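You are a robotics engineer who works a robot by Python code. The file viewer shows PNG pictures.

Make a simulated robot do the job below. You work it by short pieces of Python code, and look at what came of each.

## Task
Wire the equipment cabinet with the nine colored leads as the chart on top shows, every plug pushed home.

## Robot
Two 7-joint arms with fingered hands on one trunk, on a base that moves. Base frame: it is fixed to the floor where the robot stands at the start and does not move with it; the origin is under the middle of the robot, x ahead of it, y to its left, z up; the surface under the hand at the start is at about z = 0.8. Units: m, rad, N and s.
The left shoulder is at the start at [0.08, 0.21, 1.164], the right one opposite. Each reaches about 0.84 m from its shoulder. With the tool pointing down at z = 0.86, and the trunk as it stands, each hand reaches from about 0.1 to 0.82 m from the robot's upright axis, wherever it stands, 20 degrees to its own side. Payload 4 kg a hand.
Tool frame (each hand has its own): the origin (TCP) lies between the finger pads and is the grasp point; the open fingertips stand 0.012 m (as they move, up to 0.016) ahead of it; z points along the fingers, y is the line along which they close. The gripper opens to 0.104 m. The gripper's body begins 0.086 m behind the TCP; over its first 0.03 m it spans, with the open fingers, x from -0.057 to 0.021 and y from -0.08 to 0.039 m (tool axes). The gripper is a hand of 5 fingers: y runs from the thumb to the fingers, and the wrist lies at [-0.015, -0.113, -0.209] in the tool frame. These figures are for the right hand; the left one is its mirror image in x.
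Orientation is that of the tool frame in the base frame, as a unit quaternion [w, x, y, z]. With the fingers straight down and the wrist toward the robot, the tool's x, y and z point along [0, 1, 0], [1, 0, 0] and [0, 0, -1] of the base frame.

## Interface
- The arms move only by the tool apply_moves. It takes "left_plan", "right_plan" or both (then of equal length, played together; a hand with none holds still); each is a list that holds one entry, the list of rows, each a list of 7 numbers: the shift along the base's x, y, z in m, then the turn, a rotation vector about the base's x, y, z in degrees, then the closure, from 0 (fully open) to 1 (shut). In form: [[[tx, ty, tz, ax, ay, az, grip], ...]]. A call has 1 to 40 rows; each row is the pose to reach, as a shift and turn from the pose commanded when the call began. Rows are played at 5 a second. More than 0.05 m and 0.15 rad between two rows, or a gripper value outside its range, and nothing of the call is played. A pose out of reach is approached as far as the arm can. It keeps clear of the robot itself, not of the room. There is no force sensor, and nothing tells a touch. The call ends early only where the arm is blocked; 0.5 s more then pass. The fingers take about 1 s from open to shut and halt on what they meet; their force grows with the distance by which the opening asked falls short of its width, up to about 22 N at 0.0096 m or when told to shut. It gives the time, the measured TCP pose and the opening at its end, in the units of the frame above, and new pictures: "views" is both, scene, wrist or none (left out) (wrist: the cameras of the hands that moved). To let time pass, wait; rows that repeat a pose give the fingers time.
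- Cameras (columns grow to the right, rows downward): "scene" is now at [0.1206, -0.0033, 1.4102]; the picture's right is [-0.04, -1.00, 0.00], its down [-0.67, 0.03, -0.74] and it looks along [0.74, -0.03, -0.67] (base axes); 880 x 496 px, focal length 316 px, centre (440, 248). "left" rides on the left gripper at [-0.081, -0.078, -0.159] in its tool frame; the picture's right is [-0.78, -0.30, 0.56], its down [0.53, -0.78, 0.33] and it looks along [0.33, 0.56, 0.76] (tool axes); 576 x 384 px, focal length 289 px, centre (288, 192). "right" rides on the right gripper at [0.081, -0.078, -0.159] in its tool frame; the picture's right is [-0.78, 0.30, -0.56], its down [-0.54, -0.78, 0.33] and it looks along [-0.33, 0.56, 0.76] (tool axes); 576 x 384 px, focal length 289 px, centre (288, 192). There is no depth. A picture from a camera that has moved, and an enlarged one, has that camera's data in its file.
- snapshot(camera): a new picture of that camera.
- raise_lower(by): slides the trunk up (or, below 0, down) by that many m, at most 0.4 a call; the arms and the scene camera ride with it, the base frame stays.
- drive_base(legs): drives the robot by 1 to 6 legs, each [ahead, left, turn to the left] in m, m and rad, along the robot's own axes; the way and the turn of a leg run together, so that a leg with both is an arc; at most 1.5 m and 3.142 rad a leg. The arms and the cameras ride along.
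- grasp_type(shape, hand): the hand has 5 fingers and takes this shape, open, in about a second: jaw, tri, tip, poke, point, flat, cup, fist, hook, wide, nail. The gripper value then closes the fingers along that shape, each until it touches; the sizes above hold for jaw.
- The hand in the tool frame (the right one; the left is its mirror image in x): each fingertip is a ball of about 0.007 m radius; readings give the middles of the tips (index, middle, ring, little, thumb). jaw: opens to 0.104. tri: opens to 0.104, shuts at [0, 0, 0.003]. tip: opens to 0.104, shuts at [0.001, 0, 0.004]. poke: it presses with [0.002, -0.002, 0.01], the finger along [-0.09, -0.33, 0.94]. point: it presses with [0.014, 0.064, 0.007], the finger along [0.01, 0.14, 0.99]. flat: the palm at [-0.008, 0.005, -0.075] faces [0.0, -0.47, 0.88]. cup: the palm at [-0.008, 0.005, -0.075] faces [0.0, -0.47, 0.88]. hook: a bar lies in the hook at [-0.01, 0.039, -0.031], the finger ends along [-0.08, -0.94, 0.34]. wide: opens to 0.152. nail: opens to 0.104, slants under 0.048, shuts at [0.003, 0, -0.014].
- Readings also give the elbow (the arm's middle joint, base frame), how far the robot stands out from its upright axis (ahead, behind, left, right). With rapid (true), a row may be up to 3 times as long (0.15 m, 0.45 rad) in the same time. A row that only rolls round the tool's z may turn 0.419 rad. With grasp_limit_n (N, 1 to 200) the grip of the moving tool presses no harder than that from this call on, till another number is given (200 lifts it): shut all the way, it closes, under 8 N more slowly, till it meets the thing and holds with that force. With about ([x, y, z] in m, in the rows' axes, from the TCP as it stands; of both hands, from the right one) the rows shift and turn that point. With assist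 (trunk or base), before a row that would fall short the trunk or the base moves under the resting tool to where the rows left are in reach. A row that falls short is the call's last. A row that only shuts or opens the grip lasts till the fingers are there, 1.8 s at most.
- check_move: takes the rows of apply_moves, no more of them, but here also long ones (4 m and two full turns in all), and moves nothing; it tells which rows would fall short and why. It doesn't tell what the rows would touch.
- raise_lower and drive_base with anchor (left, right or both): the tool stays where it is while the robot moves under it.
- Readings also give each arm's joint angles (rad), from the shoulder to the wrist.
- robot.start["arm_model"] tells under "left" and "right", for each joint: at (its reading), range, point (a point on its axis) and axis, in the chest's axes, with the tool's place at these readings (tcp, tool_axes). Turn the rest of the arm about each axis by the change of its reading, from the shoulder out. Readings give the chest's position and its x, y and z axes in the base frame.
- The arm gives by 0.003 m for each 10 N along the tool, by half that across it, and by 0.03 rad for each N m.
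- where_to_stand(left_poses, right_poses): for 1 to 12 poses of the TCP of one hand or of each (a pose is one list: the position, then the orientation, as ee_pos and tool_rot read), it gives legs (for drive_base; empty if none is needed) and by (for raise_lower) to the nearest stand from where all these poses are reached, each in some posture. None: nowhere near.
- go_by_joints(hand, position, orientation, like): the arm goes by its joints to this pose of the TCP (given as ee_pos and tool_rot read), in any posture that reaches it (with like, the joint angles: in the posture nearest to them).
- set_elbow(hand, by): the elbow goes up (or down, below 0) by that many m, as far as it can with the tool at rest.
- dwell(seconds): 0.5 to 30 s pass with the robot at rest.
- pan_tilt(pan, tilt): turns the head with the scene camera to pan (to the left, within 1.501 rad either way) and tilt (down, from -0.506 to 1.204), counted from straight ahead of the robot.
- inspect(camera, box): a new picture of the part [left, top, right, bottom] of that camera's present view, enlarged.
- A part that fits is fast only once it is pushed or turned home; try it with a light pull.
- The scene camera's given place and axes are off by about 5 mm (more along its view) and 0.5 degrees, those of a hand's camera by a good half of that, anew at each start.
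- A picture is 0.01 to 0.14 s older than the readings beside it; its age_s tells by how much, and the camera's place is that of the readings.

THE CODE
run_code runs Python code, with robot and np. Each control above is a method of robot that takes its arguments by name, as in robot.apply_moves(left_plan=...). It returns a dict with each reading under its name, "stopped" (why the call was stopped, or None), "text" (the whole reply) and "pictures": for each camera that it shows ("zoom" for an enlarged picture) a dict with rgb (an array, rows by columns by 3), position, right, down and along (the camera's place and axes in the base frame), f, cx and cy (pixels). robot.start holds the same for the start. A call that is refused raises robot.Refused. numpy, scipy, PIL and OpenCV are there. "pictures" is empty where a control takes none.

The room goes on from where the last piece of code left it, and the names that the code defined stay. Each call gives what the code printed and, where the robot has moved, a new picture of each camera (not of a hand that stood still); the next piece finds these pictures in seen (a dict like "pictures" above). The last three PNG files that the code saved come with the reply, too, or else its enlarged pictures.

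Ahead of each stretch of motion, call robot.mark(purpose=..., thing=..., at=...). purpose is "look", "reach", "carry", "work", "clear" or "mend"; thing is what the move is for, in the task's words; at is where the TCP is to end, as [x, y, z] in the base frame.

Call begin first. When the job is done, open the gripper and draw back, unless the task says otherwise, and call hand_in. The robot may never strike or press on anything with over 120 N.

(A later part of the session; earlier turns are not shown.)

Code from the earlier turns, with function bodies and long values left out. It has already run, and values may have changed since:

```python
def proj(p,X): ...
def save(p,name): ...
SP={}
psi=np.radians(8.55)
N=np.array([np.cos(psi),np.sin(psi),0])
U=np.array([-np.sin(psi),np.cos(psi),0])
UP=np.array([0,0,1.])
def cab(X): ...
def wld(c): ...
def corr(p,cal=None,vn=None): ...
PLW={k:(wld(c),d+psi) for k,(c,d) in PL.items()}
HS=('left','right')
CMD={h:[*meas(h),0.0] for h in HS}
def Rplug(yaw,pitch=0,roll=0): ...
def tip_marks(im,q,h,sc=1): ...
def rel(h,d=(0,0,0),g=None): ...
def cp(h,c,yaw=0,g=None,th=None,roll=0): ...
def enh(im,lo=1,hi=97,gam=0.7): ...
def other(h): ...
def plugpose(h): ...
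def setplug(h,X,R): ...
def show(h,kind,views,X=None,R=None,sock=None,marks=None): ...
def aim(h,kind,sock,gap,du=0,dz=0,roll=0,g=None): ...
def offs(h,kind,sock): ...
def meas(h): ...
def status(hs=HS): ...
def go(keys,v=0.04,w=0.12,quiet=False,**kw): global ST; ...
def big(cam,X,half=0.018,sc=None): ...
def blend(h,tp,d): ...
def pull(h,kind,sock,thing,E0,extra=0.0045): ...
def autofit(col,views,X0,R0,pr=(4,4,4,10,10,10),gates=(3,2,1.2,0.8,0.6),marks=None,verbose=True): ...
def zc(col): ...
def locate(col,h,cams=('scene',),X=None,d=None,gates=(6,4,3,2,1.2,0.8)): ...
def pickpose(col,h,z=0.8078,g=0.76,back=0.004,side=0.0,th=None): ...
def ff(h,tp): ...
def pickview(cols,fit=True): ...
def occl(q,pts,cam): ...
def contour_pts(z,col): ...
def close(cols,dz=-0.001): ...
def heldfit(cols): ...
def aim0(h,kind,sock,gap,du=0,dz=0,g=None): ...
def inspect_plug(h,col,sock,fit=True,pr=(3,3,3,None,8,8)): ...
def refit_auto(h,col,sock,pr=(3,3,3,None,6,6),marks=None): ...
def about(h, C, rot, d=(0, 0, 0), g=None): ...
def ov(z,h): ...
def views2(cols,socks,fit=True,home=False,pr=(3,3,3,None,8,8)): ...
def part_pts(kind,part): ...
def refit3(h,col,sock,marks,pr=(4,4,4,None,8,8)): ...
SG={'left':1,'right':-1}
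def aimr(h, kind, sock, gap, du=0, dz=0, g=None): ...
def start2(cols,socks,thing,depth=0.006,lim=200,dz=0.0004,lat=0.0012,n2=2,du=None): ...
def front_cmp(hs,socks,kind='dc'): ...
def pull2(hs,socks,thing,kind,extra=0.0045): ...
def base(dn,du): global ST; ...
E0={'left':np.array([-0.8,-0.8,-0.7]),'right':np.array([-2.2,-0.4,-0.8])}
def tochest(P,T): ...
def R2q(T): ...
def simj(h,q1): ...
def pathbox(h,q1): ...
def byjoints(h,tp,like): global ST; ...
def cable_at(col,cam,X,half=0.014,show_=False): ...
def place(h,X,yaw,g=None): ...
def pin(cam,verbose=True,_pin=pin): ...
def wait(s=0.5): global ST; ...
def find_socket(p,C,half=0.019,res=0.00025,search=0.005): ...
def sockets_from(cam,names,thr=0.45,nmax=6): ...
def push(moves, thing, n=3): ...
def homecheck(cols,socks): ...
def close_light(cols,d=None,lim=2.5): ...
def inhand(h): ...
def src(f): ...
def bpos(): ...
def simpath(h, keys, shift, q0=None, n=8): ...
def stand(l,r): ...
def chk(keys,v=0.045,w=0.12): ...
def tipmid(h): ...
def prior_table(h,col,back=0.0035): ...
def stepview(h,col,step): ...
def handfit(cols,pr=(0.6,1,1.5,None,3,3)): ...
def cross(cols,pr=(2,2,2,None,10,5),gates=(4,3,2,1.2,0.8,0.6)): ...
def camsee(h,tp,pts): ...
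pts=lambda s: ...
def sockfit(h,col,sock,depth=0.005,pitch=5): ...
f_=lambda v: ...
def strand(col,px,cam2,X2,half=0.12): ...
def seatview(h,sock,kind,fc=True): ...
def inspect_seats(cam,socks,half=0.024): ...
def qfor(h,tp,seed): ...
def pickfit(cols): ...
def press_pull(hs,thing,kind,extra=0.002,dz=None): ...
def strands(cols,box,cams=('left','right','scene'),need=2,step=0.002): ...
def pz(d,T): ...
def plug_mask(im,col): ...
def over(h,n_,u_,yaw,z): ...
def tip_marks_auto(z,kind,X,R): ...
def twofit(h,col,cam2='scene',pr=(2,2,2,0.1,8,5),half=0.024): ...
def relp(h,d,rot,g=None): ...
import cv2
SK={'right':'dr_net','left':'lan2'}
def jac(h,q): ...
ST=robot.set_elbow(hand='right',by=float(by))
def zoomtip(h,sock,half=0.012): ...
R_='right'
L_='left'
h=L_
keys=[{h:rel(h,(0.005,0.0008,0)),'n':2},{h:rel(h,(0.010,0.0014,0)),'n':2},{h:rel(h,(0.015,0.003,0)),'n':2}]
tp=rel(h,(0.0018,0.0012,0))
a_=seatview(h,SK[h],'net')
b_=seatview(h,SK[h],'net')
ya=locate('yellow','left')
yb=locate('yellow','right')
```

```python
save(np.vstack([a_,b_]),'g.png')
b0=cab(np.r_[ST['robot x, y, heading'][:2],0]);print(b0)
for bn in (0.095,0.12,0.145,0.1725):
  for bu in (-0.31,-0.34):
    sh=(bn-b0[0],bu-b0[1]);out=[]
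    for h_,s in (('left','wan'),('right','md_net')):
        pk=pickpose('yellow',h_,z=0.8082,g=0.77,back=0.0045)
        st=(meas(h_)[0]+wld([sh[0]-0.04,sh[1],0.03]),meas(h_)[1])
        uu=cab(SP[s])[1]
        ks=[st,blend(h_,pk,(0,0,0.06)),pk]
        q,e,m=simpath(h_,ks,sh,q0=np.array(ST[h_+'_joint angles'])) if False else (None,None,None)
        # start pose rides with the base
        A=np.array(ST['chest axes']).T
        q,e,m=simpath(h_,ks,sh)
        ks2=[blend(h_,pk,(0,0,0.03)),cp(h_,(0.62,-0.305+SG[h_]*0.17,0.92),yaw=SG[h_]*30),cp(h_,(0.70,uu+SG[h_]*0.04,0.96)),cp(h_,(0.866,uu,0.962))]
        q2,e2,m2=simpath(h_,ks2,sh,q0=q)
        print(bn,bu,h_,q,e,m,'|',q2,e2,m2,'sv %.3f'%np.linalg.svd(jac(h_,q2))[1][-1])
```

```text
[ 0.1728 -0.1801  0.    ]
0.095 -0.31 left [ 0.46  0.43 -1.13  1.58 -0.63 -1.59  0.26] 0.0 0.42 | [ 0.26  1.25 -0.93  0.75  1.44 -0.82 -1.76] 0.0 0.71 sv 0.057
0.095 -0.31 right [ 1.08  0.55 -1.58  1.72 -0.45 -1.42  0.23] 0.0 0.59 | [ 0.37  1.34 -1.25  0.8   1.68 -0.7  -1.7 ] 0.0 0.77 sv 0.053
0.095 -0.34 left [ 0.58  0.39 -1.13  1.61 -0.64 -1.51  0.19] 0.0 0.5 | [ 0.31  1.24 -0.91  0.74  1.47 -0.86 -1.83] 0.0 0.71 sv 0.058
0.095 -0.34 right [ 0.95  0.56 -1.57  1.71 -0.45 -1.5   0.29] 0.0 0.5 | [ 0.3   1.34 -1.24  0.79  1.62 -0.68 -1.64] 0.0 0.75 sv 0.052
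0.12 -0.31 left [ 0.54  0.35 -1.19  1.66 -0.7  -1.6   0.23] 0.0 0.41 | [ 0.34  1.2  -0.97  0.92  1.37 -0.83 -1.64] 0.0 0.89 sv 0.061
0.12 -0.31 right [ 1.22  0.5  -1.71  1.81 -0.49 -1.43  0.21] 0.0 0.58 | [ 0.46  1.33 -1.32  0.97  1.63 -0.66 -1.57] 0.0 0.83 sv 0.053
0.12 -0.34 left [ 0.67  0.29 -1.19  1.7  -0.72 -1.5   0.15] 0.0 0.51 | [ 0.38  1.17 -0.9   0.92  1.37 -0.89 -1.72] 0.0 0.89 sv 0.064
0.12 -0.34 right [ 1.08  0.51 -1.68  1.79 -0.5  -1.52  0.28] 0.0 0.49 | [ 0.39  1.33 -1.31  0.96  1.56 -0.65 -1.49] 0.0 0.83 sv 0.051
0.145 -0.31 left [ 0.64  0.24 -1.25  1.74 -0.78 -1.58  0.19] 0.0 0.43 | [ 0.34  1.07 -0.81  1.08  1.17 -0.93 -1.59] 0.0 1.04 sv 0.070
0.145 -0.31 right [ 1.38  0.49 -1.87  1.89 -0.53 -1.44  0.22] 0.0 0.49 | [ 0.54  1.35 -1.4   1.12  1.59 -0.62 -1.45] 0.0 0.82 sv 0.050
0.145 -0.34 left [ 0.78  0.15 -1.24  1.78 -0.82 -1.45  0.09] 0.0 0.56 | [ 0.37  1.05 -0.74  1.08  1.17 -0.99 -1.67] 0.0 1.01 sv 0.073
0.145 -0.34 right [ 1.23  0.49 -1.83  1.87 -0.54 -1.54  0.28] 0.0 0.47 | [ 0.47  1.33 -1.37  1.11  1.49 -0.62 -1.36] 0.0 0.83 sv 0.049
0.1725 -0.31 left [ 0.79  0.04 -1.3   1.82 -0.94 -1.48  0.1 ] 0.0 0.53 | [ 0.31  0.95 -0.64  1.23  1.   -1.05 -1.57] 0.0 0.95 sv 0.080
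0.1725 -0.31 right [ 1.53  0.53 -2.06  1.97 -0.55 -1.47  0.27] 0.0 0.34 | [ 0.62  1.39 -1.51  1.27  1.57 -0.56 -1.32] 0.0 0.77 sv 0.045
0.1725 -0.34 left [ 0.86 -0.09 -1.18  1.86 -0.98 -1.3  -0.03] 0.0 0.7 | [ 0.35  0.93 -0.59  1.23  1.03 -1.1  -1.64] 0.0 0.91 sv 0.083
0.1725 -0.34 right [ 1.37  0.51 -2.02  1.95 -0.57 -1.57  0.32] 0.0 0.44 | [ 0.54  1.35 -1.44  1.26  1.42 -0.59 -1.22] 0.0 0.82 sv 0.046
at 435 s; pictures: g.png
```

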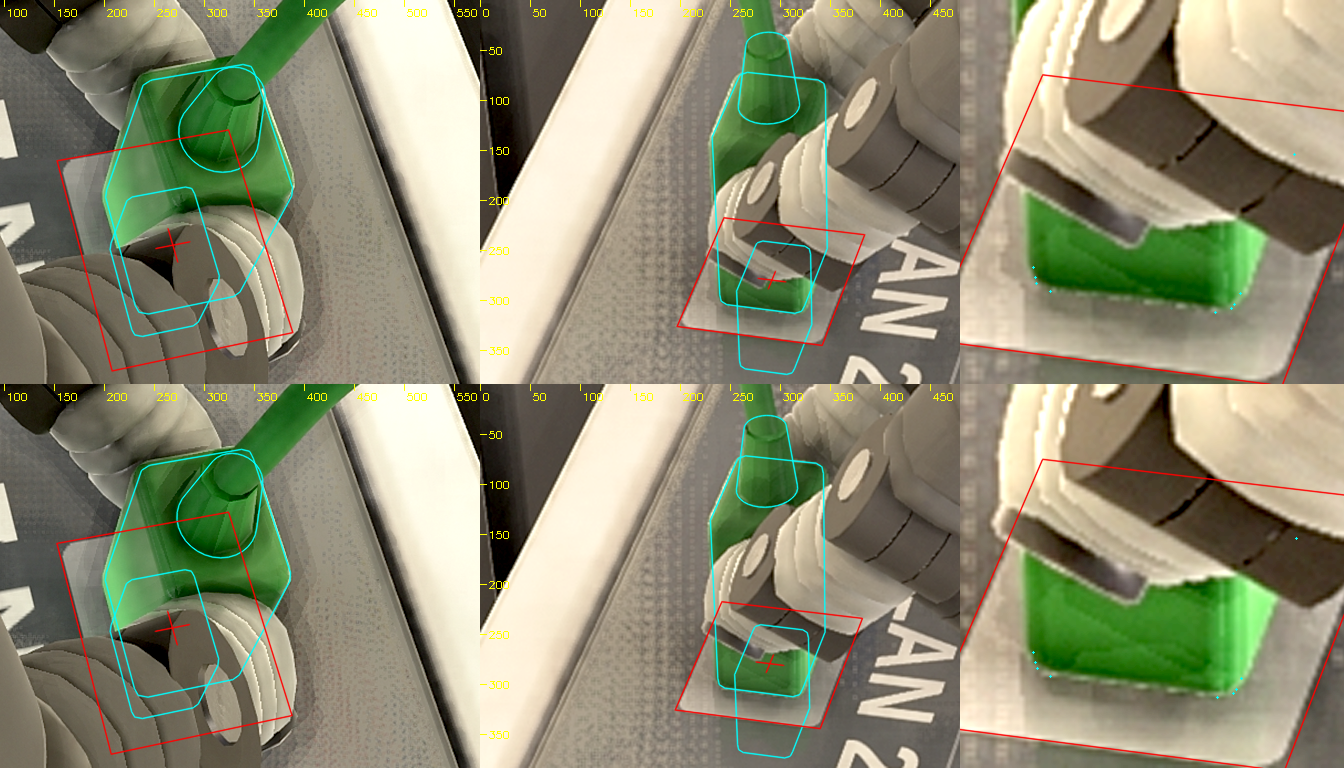

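```python
keys=[{L_:rel(L_,(0.002,0,0),0.72),'n':2},{L_:rel(L_,(-0.02,0,0.028),0.72)},{L_:rel(L_,(-0.07,0.02,0.05),0.74)}]
robot.mark(purpose='clear',thing='green lead plug in the router LAN 2 socket',at=keys[-1][L_][0].tolist())
go(keys)
for c in HS: pin(c,False)
s1=np.hstack([inspect_seats('left',['lan2','dr_net','lan1']),inspect_seats('right',['lan2'])])
robot.mark(purpose='reach',thing='yellow lead',at=(meas(L_)[0]+wld([-0.048,-0.145,0])).tolist())
base(-0.048,-0.145)
pin('scene',True)
ya=locate('yellow','left');yb=locate('yellow','right')
save(s1,'a.png')
hov={h_:blend(h_,pickpose('yellow',h_,g=0.75),(0,0,0.03)) for h_ in HS}
for h_ in HS: E0[h_]=cab(meas(h_)[0]-CMD[h_][0])*1e3
status()
keys=[{L_:ff(L_,cp(L_,(0.665,-0.17,0.96),yaw=40,g=0.75)),R_:ff(R_,cp(R_,(0.68,-0.585,0.96),yaw=-40,g=0.75))},{h_:ff(h_,blend(h_,hov[h_],(0.004,0,0.035))) for h_ in HS},{h_:ff(h_,hov[h_]) for h_ in HS}]
print(chk(keys))
```

```text
left pinch [ 0.7913 -0.1359  1.0134] err mm [-0.3 -0.2 -0. ] deg [ 0.4  0.  -0.1] w 0.0271 idx [ 0.2 20.7  4.4] th [ -0.4 -20.9   2.6]
base [ 0.1265 -0.3258  0.    ] 1.43
pin scene217 5 [ 0.1  0.1  0.2 -0.1  0.5  0.5] rms 0.12
yellow left [ 0.6012 -0.0629  0.8061] yaw 89.8 [239]
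yellow right [ 0.6009 -0.6362  0.8061] yaw -85.1 [233]
left pinch [ 0.742  -0.2838  1.0138] err mm [ 0.5 -0.5  0.2] deg [ 0.4  0.  -0.7] w 0.0271 idx [ 0.2 20.7  4.4] th [ -0.4 -20.9   2.6]
right pinch [ 0.762  -0.5372  1.0052] err mm [10.4 -6.5  2.6] deg [ 0.4  0.5 -0.5] w 0.0296 idx [-0.6 20.9  4.1] th [ -0.4 -23.8   3.1]
OK
at 439 s; pictures: scene, right, left, a.png
```

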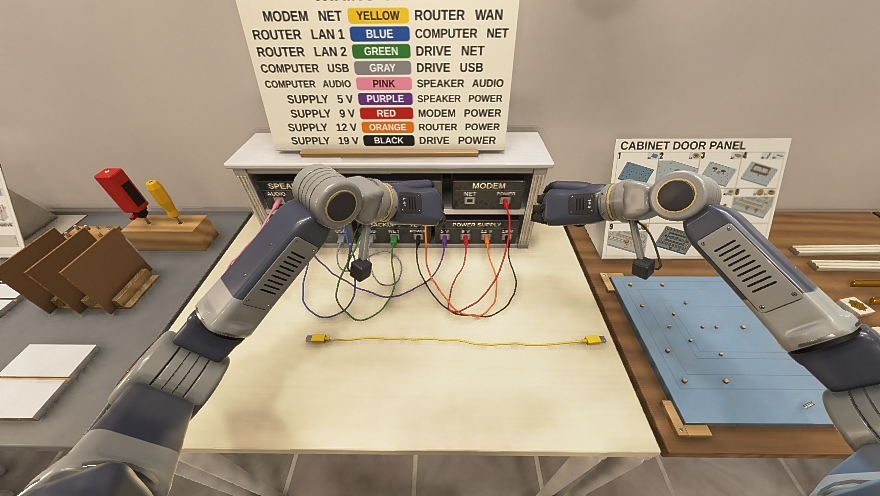

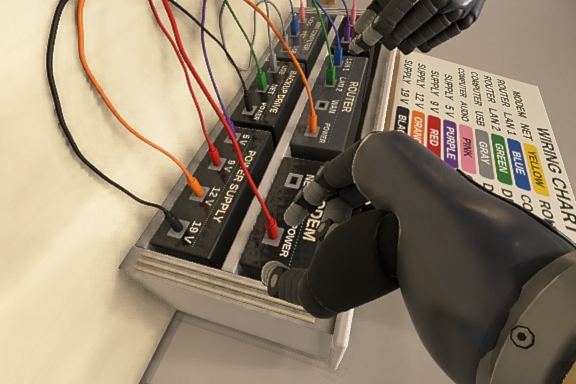

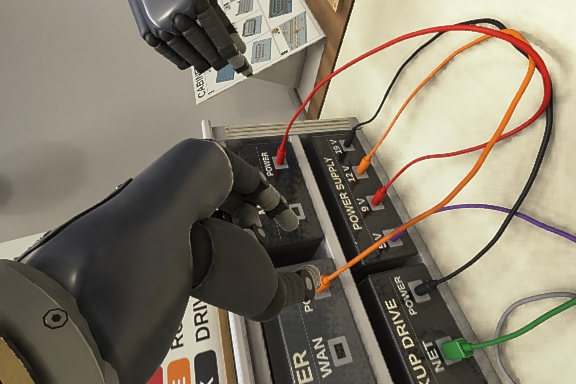

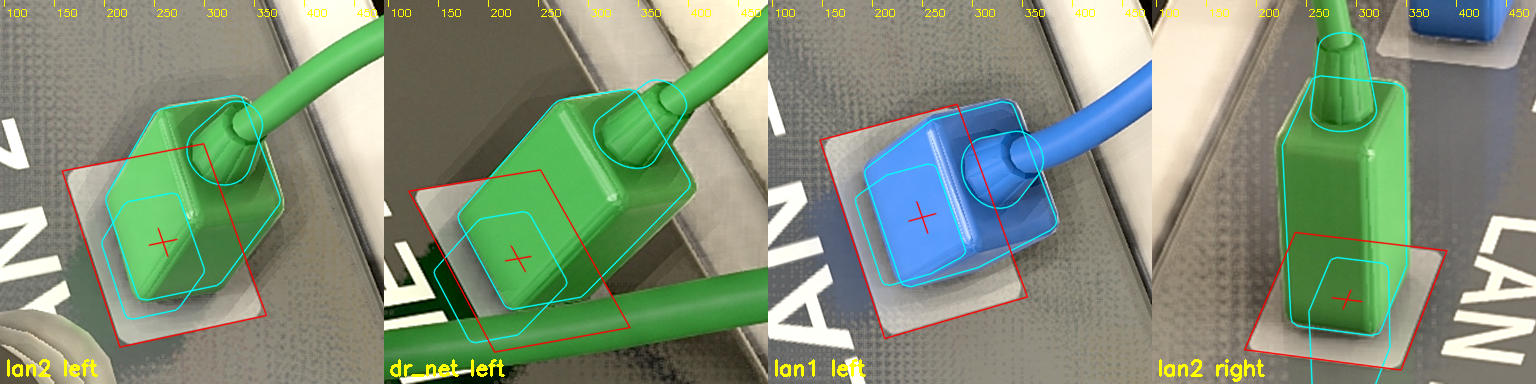

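```python
robot.mark(purpose='reach',thing='yellow lead plugs',at=hov[L_][0].tolist())
go(keys,v=0.045)
CO={'left':'yellow','right':'yellow'}
save(np.hstack([locate('yellow',h_,(h_,)) for h_ in HS]),'g.png');print(ST['left_joint angles'],ST['right_joint angles'])
```

```text
left pinch [ 0.6023 -0.0655  0.8363] err mm [ 1.6  0.9 -1.2] deg [-0.   0.5 -0.6] w 0.0271 idx [ 0.2 20.7  4.4] th [ -0.4 -20.9   2.6]
right pinch [ 0.6006 -0.6299  0.8382] err mm [10.6 -4.2  2.9] deg [ 0.3 -0.1 -0.3] w 0.0252 idx [-0.6 20.9  4.1] th [ -0.1 -20.8   2.6]
yellow left [ 0.6    -0.0658  0.8066] yaw 90.4 [165]
yellow right [ 0.6019 -0.6362  0.8065] yaw -86.3 [164]
[0.67, 0.417, -1.3, 1.77, -0.609, -1.658, 0.176] [1.086, 0.689, -1.738, 1.89, -0.347, -1.621, 0.34]
at 443 s; pictures: scene, right, left, g.png
```

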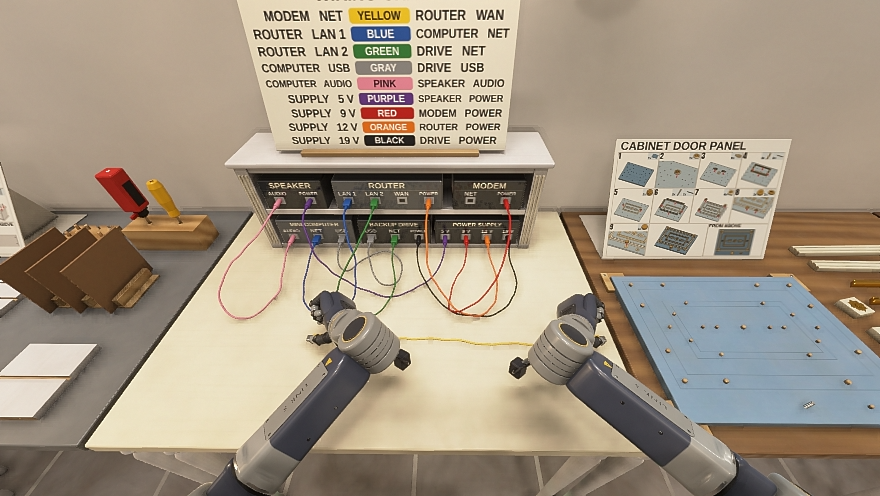

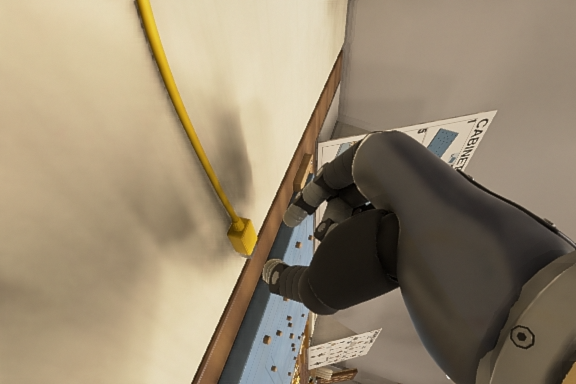

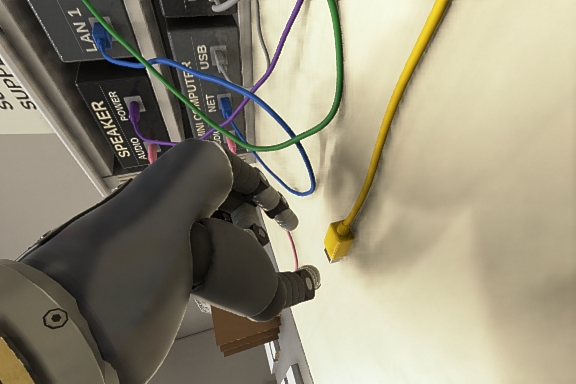

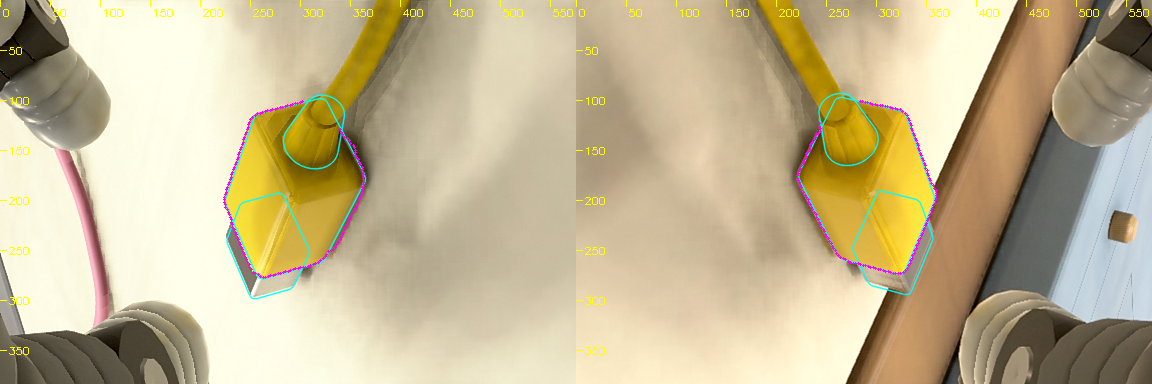

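```python
for h_ in HS: E0[h_]=cab(meas(h_)[0]-CMD[h_][0])*1e3
pk={h_:ff(h_,pickpose('yellow',h_,z=0.8082,g=0.77,back=0.004)) for h_ in HS}
robot.mark(purpose='reach',thing='yellow lead plugs',at=pk[L_][0].tolist())
go([dict({h_:blend(h_,pk[h_],(0,0,0.008)) for h_ in HS},n=2),dict(pk,n=2)])
pickfit(CO)
```

```text
left pinch [ 0.5993 -0.0692  0.8083] err mm [ 0.9  1.5 -1.2] deg [-0.   0.5 -0.7] w 0.023 idx [-1.6 20.   4.3] th [  0.3 -20.2   2.9]
right pinch [ 0.6016 -0.6322  0.8086] err mm [10.7 -4.2  3.4] deg [ 0.4  0.1 -0.5] w 0.0225 idx [ 0.2 19.5  4.2] th [ -0.6 -19.8   2.4]
yellow fit [-2.8  1.2 -0.4 -0.  -0.1  0.4] n [114] sd [1.1 0.6 0.3 0.3 0.3 1.1]
left plug-pinch [ 0.6  0.6 -2. ] [90.8  0.1 -0. ]
yellow fit [-5.4 -1.5  1.2  0.1 -0.2  0.5] n [107] sd [1.1 0.6 0.3 0.3 0.3 1.1]
right plug-pinch [-1.5 -1.5 -1. ] [-85.8   0.2   0.1]
at 444 s; pictures: scene, right, left, g.png
```

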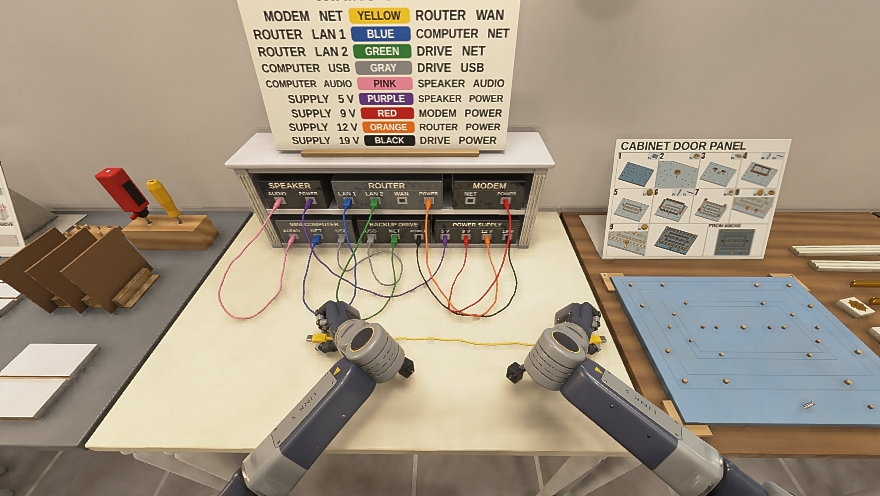

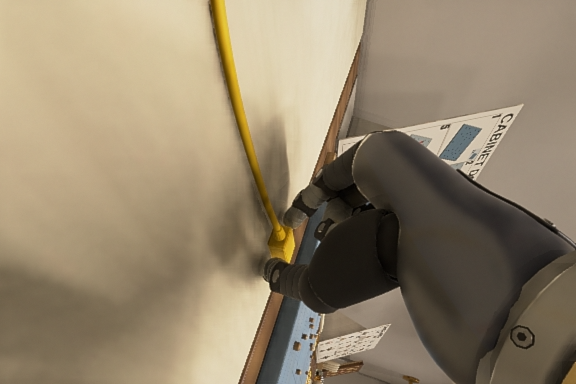

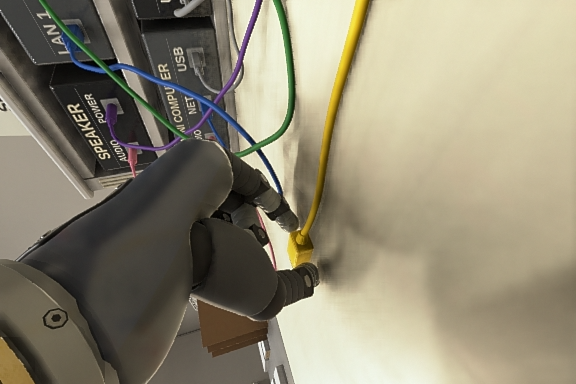

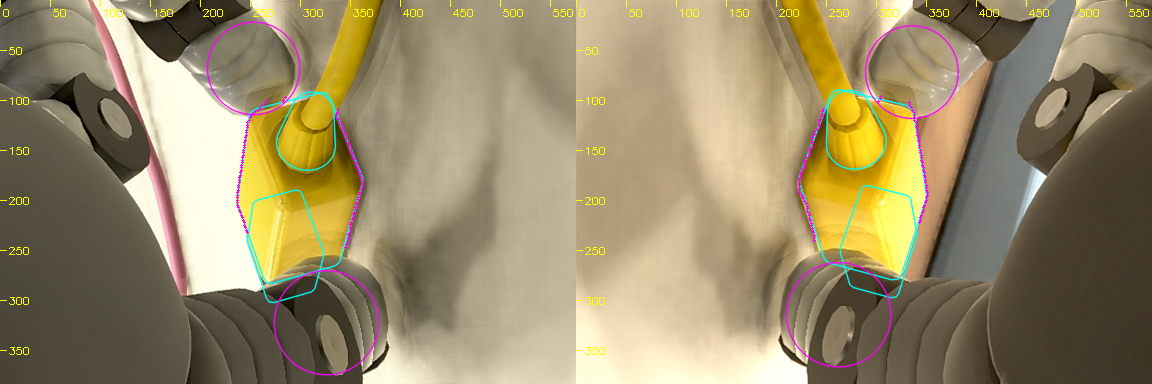

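```python
pin('scene',False)
out=[]
for h_,uu,yw in (('left',-0.0629,89.8),('right',-0.6362,-85.1)):
    X=wld([0.601,uu,0.8061]);PLW['yellow',h_]=(X,psi+np.radians(yw))
    z=big('scene',X,0.032);im=show(h_,'net',[z],X,Rplug(psi+np.radians(yw)));tip_marks(im,corr(z),h_);out.append(im)
    z=big(h_,X,0.028);im=show(h_,'net',[z],X,Rplug(psi+np.radians(yw)));out.append(im)
save(np.vstack([np.hstack(out[:2]),np.hstack(out[2:])]),'g.png')
```

```text
at 444 s; pictures: g.png
```

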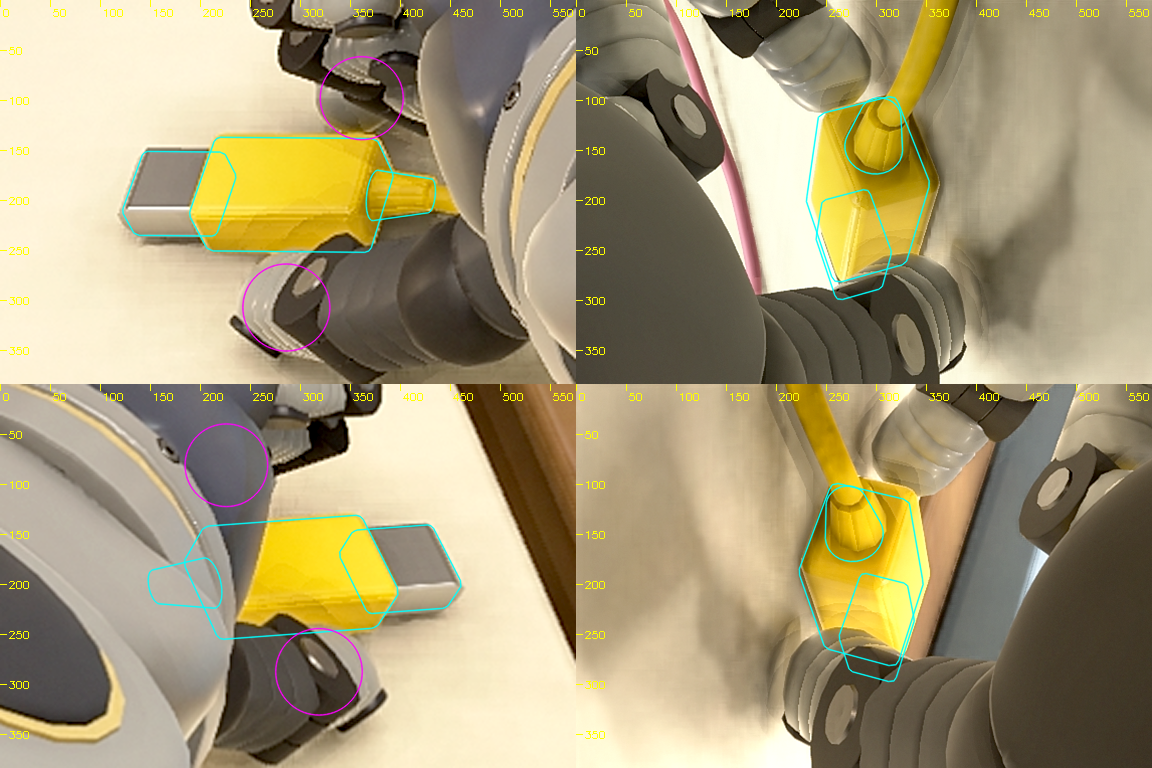

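```python
robot.mark(purpose='reach',thing='yellow lead plugs',at=CMD[L_][0].tolist())
go([{L_:rel(L_,(0,0.0008,0),1.0),R_:rel(R_,(0,0,0),1.0),'n':3},{L_:rel(L_,(0,0.0008,0),1.0),R_:rel(R_,(0,0,0),1.0),'n':1}],grasp_limit_n=200)
heldfit(CO)
```

```text
left pinch [ 0.5993 -0.0682  0.8103] err mm [0.8 1.6 0.9] deg [ 0.1  0.5 -0.7] w 0.0111 idx [-2.7 11.5  3.5] th [ -1.7 -13.3   2.6]
right pinch [ 0.6015 -0.6317  0.8091] err mm [10.5 -3.8  3.9] deg [ 0.3 -0.  -0.5] w 0.0104 idx [ 2.1 12.2  4.6] th [ -0.6 -12.    3.1]
yellow fit [-0.5 -0.1  0.  -0.3 -1.4 -1.2] n [86] sd [0.9 0.6 0.3 1.3 1.3 1.7]
left in hand [ 3.5 -0.1 -3. ]
yellow fit [-0.6  2.2  1.  -3.7 -1.   1. ] n [95] sd [0.9 0.6 0.3 1.2 1.1 1.8]
right in hand [ 3.4  2.2 -2. ]
at 446 s; pictures: scene, right, left, g.png
```

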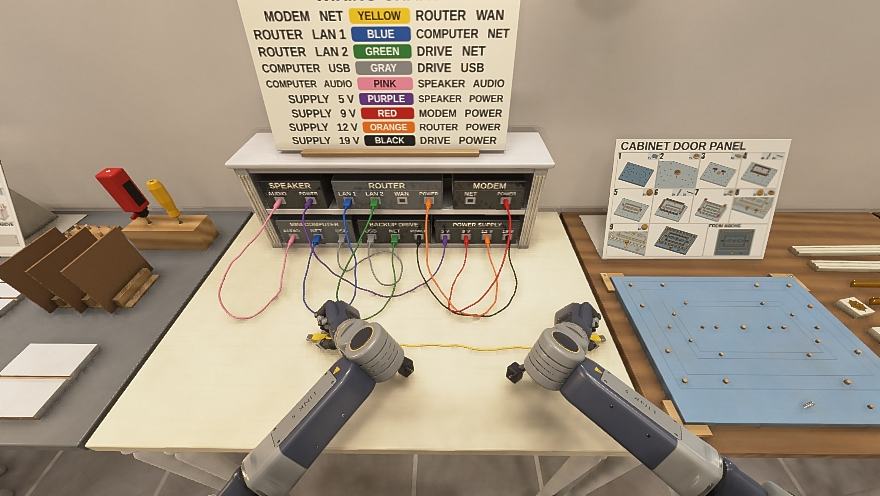

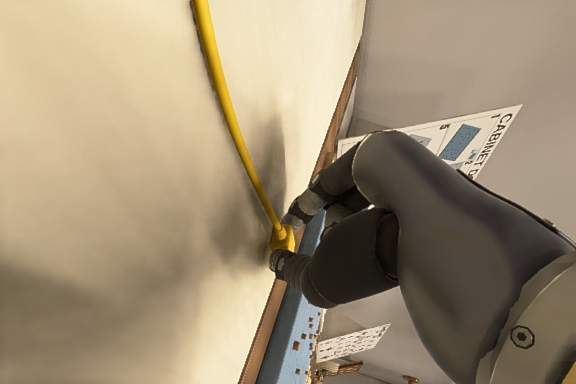

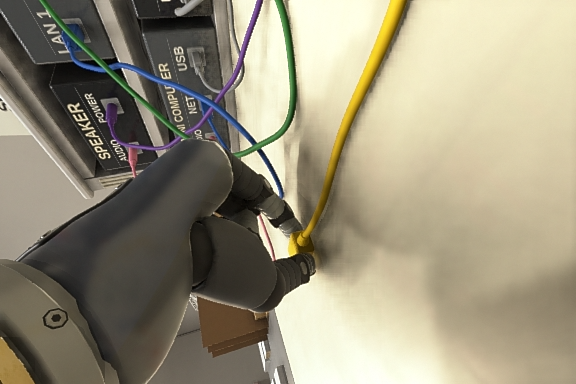

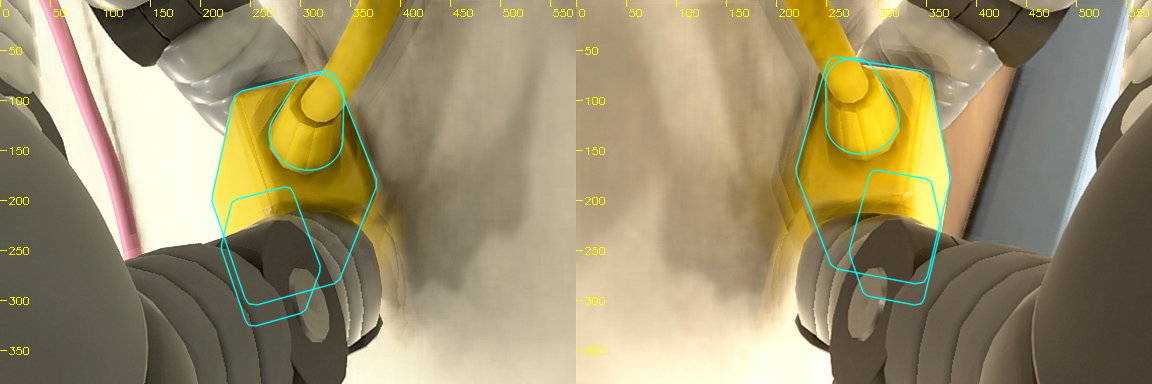

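```python
SK={'left':'wan','right':'md_net'}
E0[L_]=np.array([0.8,0.5,-1.0]);E0[R_]=np.array([10.4,-5.5,3.0])
k1={L_:rel(L_,(0,-0.006,0.025)),R_:rel(R_,(0,0.006,0.025)),'n':2}
k2={L_:ff(L_,cp(L_,(0.605,-0.125,0.905),yaw=62)),R_:ff(R_,cp(R_,(0.605,-0.56,0.905),yaw=-60))}
k3={L_:ff(L_,cp(L_,(0.645,-0.185,0.985),yaw=25)),R_:ff(R_,cp(R_,(0.645,-0.46,0.985),yaw=-25))}
k4={L_:ff(L_,cp(L_,(0.735,-0.215,1.0))),R_:ff(R_,cp(R_,(0.735,-0.40,1.0)))}
k5={L_:ff(L_,cp(L_,(0.80,-0.22,0.98))),R_:ff(R_,cp(R_,(0.80,-0.392,0.98)))}
keys=[k1,k2,k3,k4,k5];print(chk(keys))
robot.mark(purpose='carry',thing='yellow lead to the router WAN and modem NET sockets',at=k5[L_][0].tolist())
go(keys,v=0.04)
for c in HS: pin(c,True)
cross(CO);print(ST['left_joint angles'],ST['right_joint angles'])
```

```text
OK
left pinch [ 0.8041 -0.2182  0.9805] err mm [ 4.9  2.3 -0.5] deg [ 0.5  0.3 -0.2] w 0.011 idx [-2.7 11.5  3.5] th [ -0.3 -11.9   2.6]
right pinch [ 0.7996 -0.3894  0.9791] err mm [10.  -2.9  2.1] deg [-0.1  0.6 -0.5] w 0.0104 idx [ 1.5 11.7  4. ] th [ -1.4 -12.8   1.9]
pin left221 6 [-0.4 -0.8  0.3  1.1 -0.4  0.1] rms 0.07
pin right221 6 [-0.9  1.  -0.5 -1.4 -0.5  1.2] rms 0.23
yellow fit [ 1.  -1.4 -1.5 -0.9  2.9 -1. ] n [98, 128] sd [0.2 0.2 0.1 1.  0.4 1.4]
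[-2.5 -1.8 -1.2]
left behind centre 4.7  above pinch line -4.3  toward index 1.3  rel tilt 51.5
yellow fit [-1.3 -0.8  0.1  2.8 -0.7  1.2] n [112, 118] sd [0.1 0.1 0.1 1.1 0.4 1. ]
[ 3.4  1.3 -1.1]
right behind centre 2.2  above pinch line -1.9  toward index 1.2  rel tilt 47.9
[0.539, 1.089, -0.984, 1.328, 1.215, -0.96, -1.436] [0.611, 1.279, -1.316, 1.384, 1.292, -0.728, -1.169]
at 451 s; pictures: scene, right, left, g.png
```

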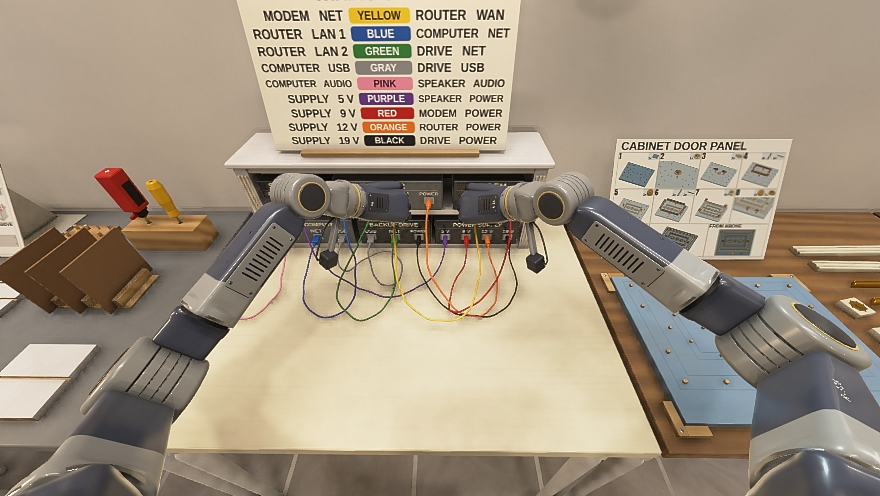

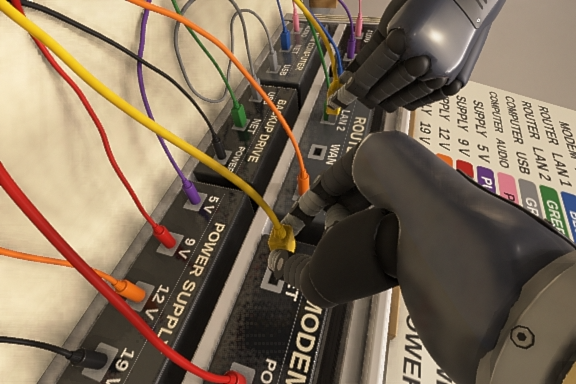

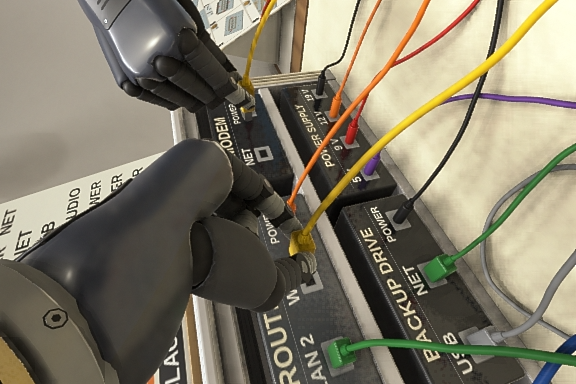

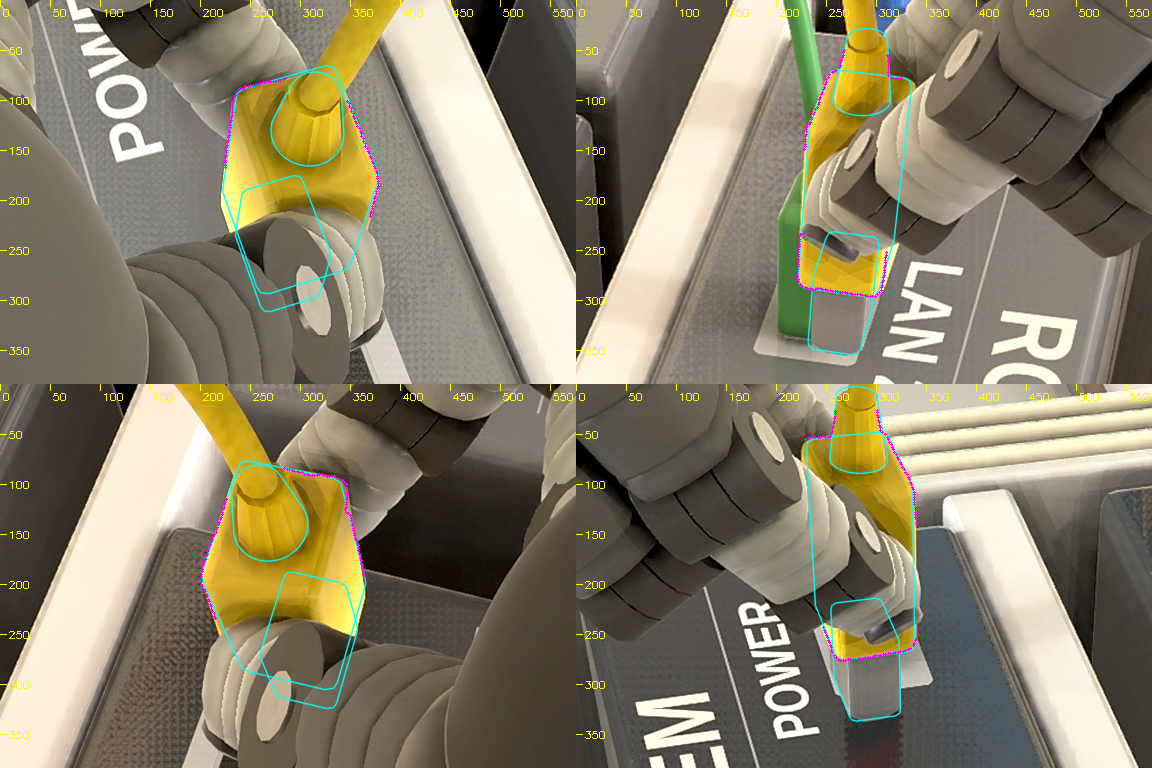

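```python
for h_ in HS: E0[h_]=cab(meas(h_)[0]-CMD[h_][0])*1e3
tp={h_:aim(h_,'net',SK[h_],0.005,0,0.0003) for h_ in HS}
keys=[dict({h_:blend(h_,tp[h_],(-0.014,0,0.001)) for h_ in HS},n=2),dict(tp,n=2)]
robot.mark(purpose='carry',thing='yellow lead plugs to the router WAN and modem NET sockets',at=tp[L_][0].tolist())
go(keys,quiet=True)
views2(CO,SK,pr=(3,3,3,None,8,8))
def zoomtips(hs,half=0.012):
    rows=[]
    for h in hs:
        sock=SK[h];z=big(other(h),SP[sock]-0.003*N,half);X,R=plugpose(h)
        a=show(h,'net',[z],X,R,sock=sock);b=enh(z['rgb']).copy();q=corr(z)
        pts=np.array([proj(q,SP[sock]+su*0.0062*U+sz*0.0044*UP) for su,sz in((1,1),(1,-1),(-1,-1),(-1,1))])
        cv2.polylines(a,[np.round(pts).astype(np.int32)],True,(255,0,255),1);rows.append(np.hstack([a,b]))
    save(cv2.resize(np.vstack(rows),None,fx=1.25,fy=1.25,interpolation=cv2.INTER_CUBIC),'a.png')
zoomtips(HS)
```

```text
left pinch [ 0.8484 -0.2216  0.9637] err mm [ 2.9  1.5 -0.4] deg [ 0.1  0.1 -0.5] w 0.011 idx [-2.7 11.5  3.5] th [ -0.3 -11.9   2.6]
yellow fit [ 0.3 -0.   0.3  0.2 -1.3 -0.3] n [109, 122] sd [0.2 0.2 0.1 1.  0.4 1.1]
left end-socket mm [-6.5  0.1  1.2] angles [-0.5  1.4 -0.1]
in hand [ 5.  -1.3 -4.1]
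right pinch [ 0.8526 -0.3902  0.9613] err mm [10.1 -5.   1.4] deg [ 0.3  0.6 -0.4] w 0.0104 idx [ 0.8 10.9  3.8] th [ -0.4 -12.    1.8]
yellow fit [-0.7 -0.  -0.3 -1.  -0.6  0.4] n [107, 112] sd [0.2 0.1 0.1 0.9 0.5 1. ]
right end-socket mm [-5.9 -0.4  0.3] angles [ 0.5  0.6 -0.7]
in hand [ 1.4  1.2 -2.1]
clock 453.3
at 454 s; pictures: scene, right, left, g.png, a.png
```

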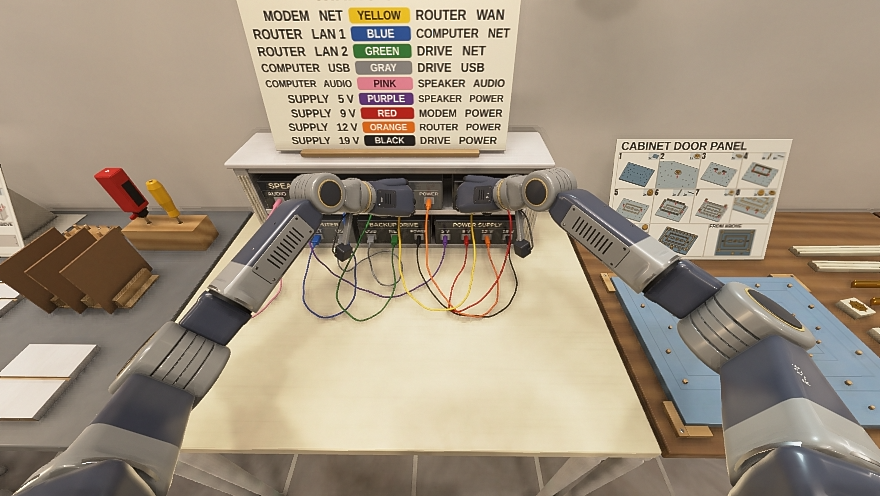

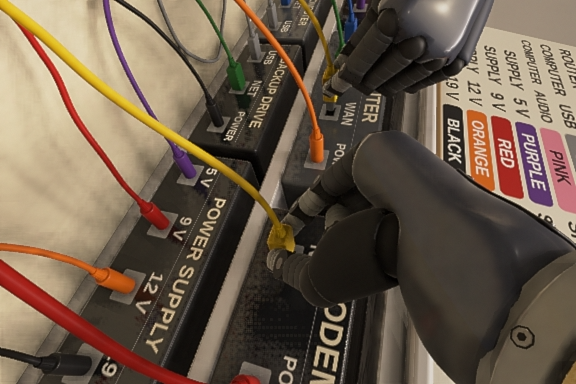

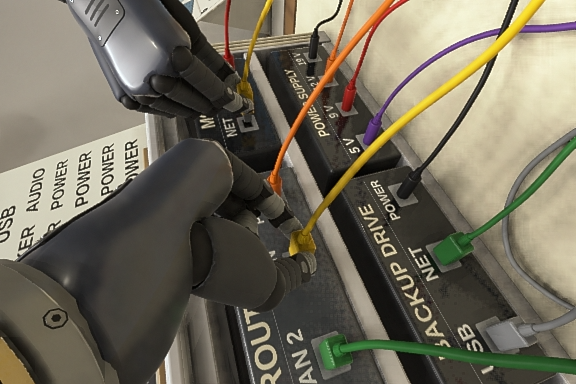

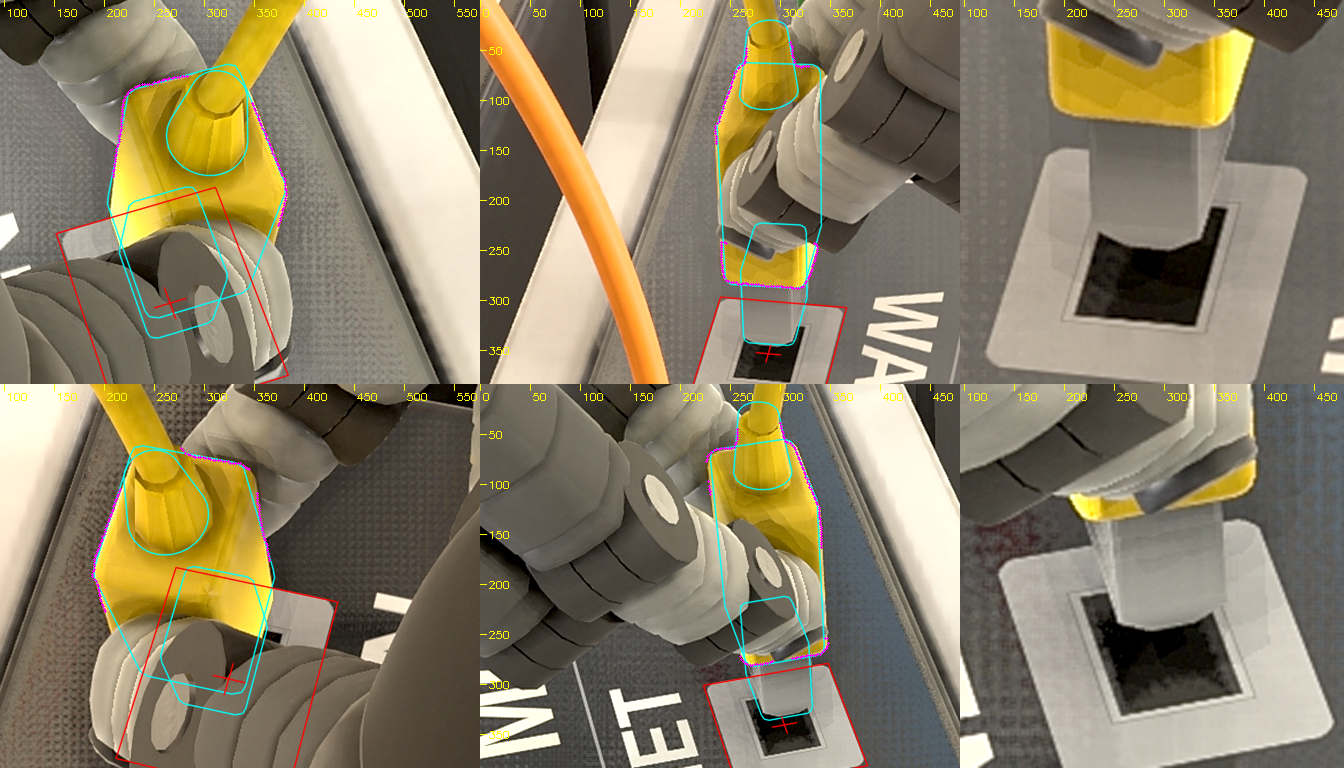

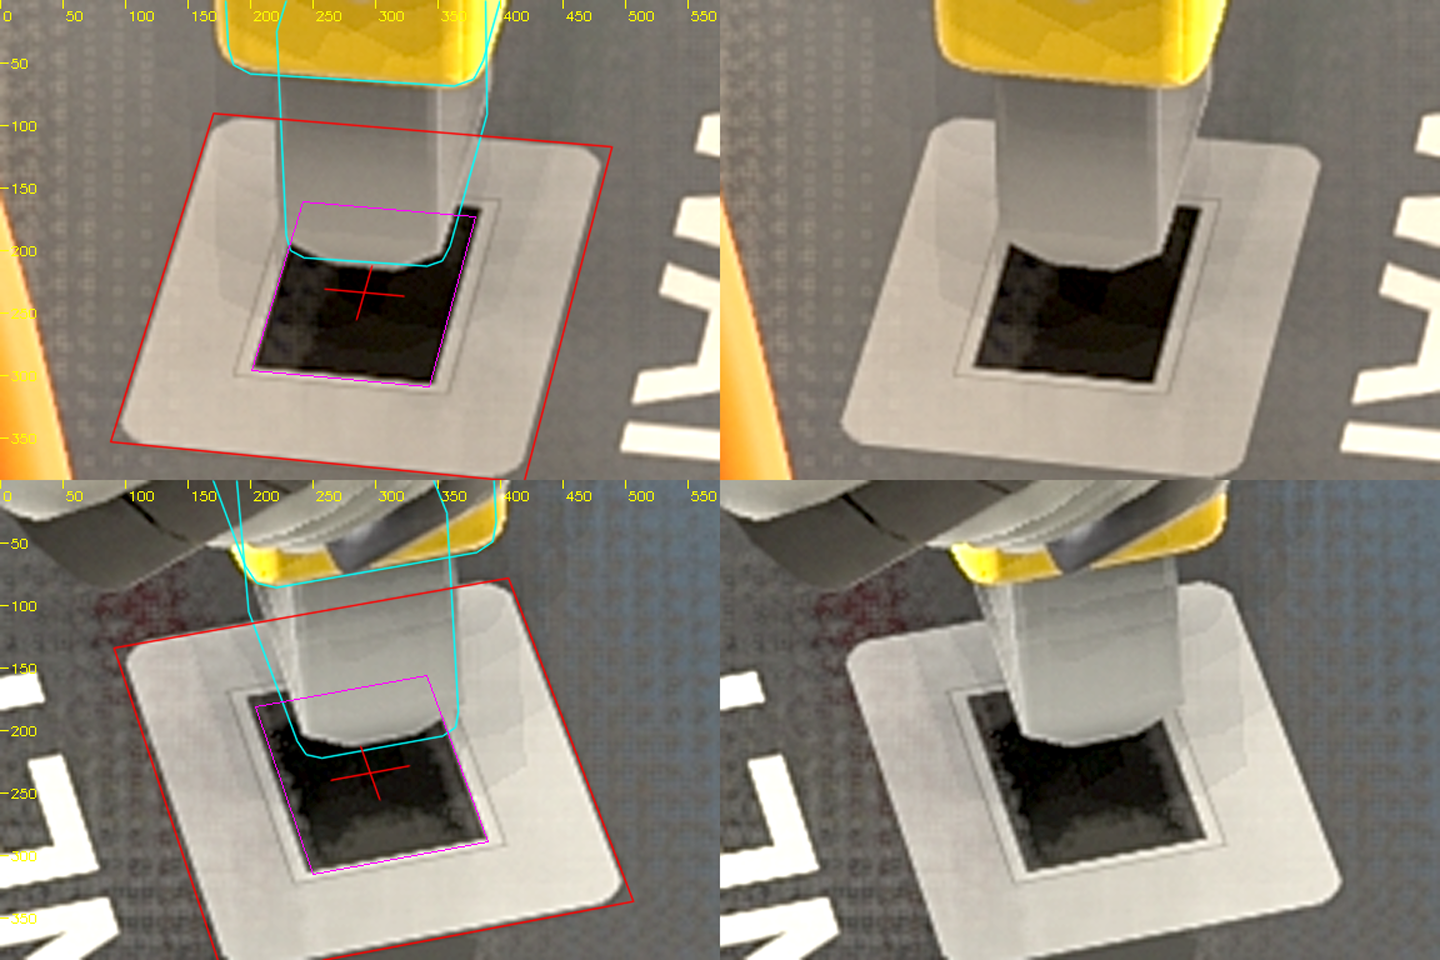

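```python
k={L_:rel(L_,(0.0043,-0.0008,-0.0005)),R_:rel(R_,(0.0037,0.0014,0.0003)),'n':2}
robot.mark(purpose='work',thing='yellow lead plugs into the router WAN and modem NET sockets',at=k[L_][0].tolist())
go([k],quiet=True)
views2(CO,SK,pr=(3,3,3,None,8,8));zoomtips(HS)
```

```text
left pinch [ 0.8527 -0.2233  0.9629] err mm [ 2.8  0.6 -0.8] deg [ 0.1  0.2 -0.6] w 0.011 idx [-2.7 11.5  3.5] th [ -0.3 -11.9   2.6]
yellow fit [-0.3  0.1  0.   0.2 -0.   0.2] n [106, 120] sd [0.2 0.2 0.1 1.  0.4 1.1]
left end-socket mm [-2.6 -1.5  0.3] angles [-0.3  1.4  0.1]
in hand [ 4.6 -1.2 -4.1]
right pinch [ 0.8563 -0.3884  0.9622] err mm [10.1 -4.6  2. ] deg [ 0.3  0.5 -0.4] w 0.0104 idx [ 0.8 10.9  3.8] th [ -0.4 -12.    1.8]
yellow fit [ 0.2  0.  -0.   1.6  0.7 -1. ] n [109, 101] sd [0.2 0.2 0.1 1.  0.5 1.1]
right end-socket mm [-1.9  1.1  0.9] angles [-0.4  0.   0.9]
in hand [ 1.6  1.3 -2.2]
clock 454.3
at 454 s; pictures: scene, right, left, g.png, a.png
```

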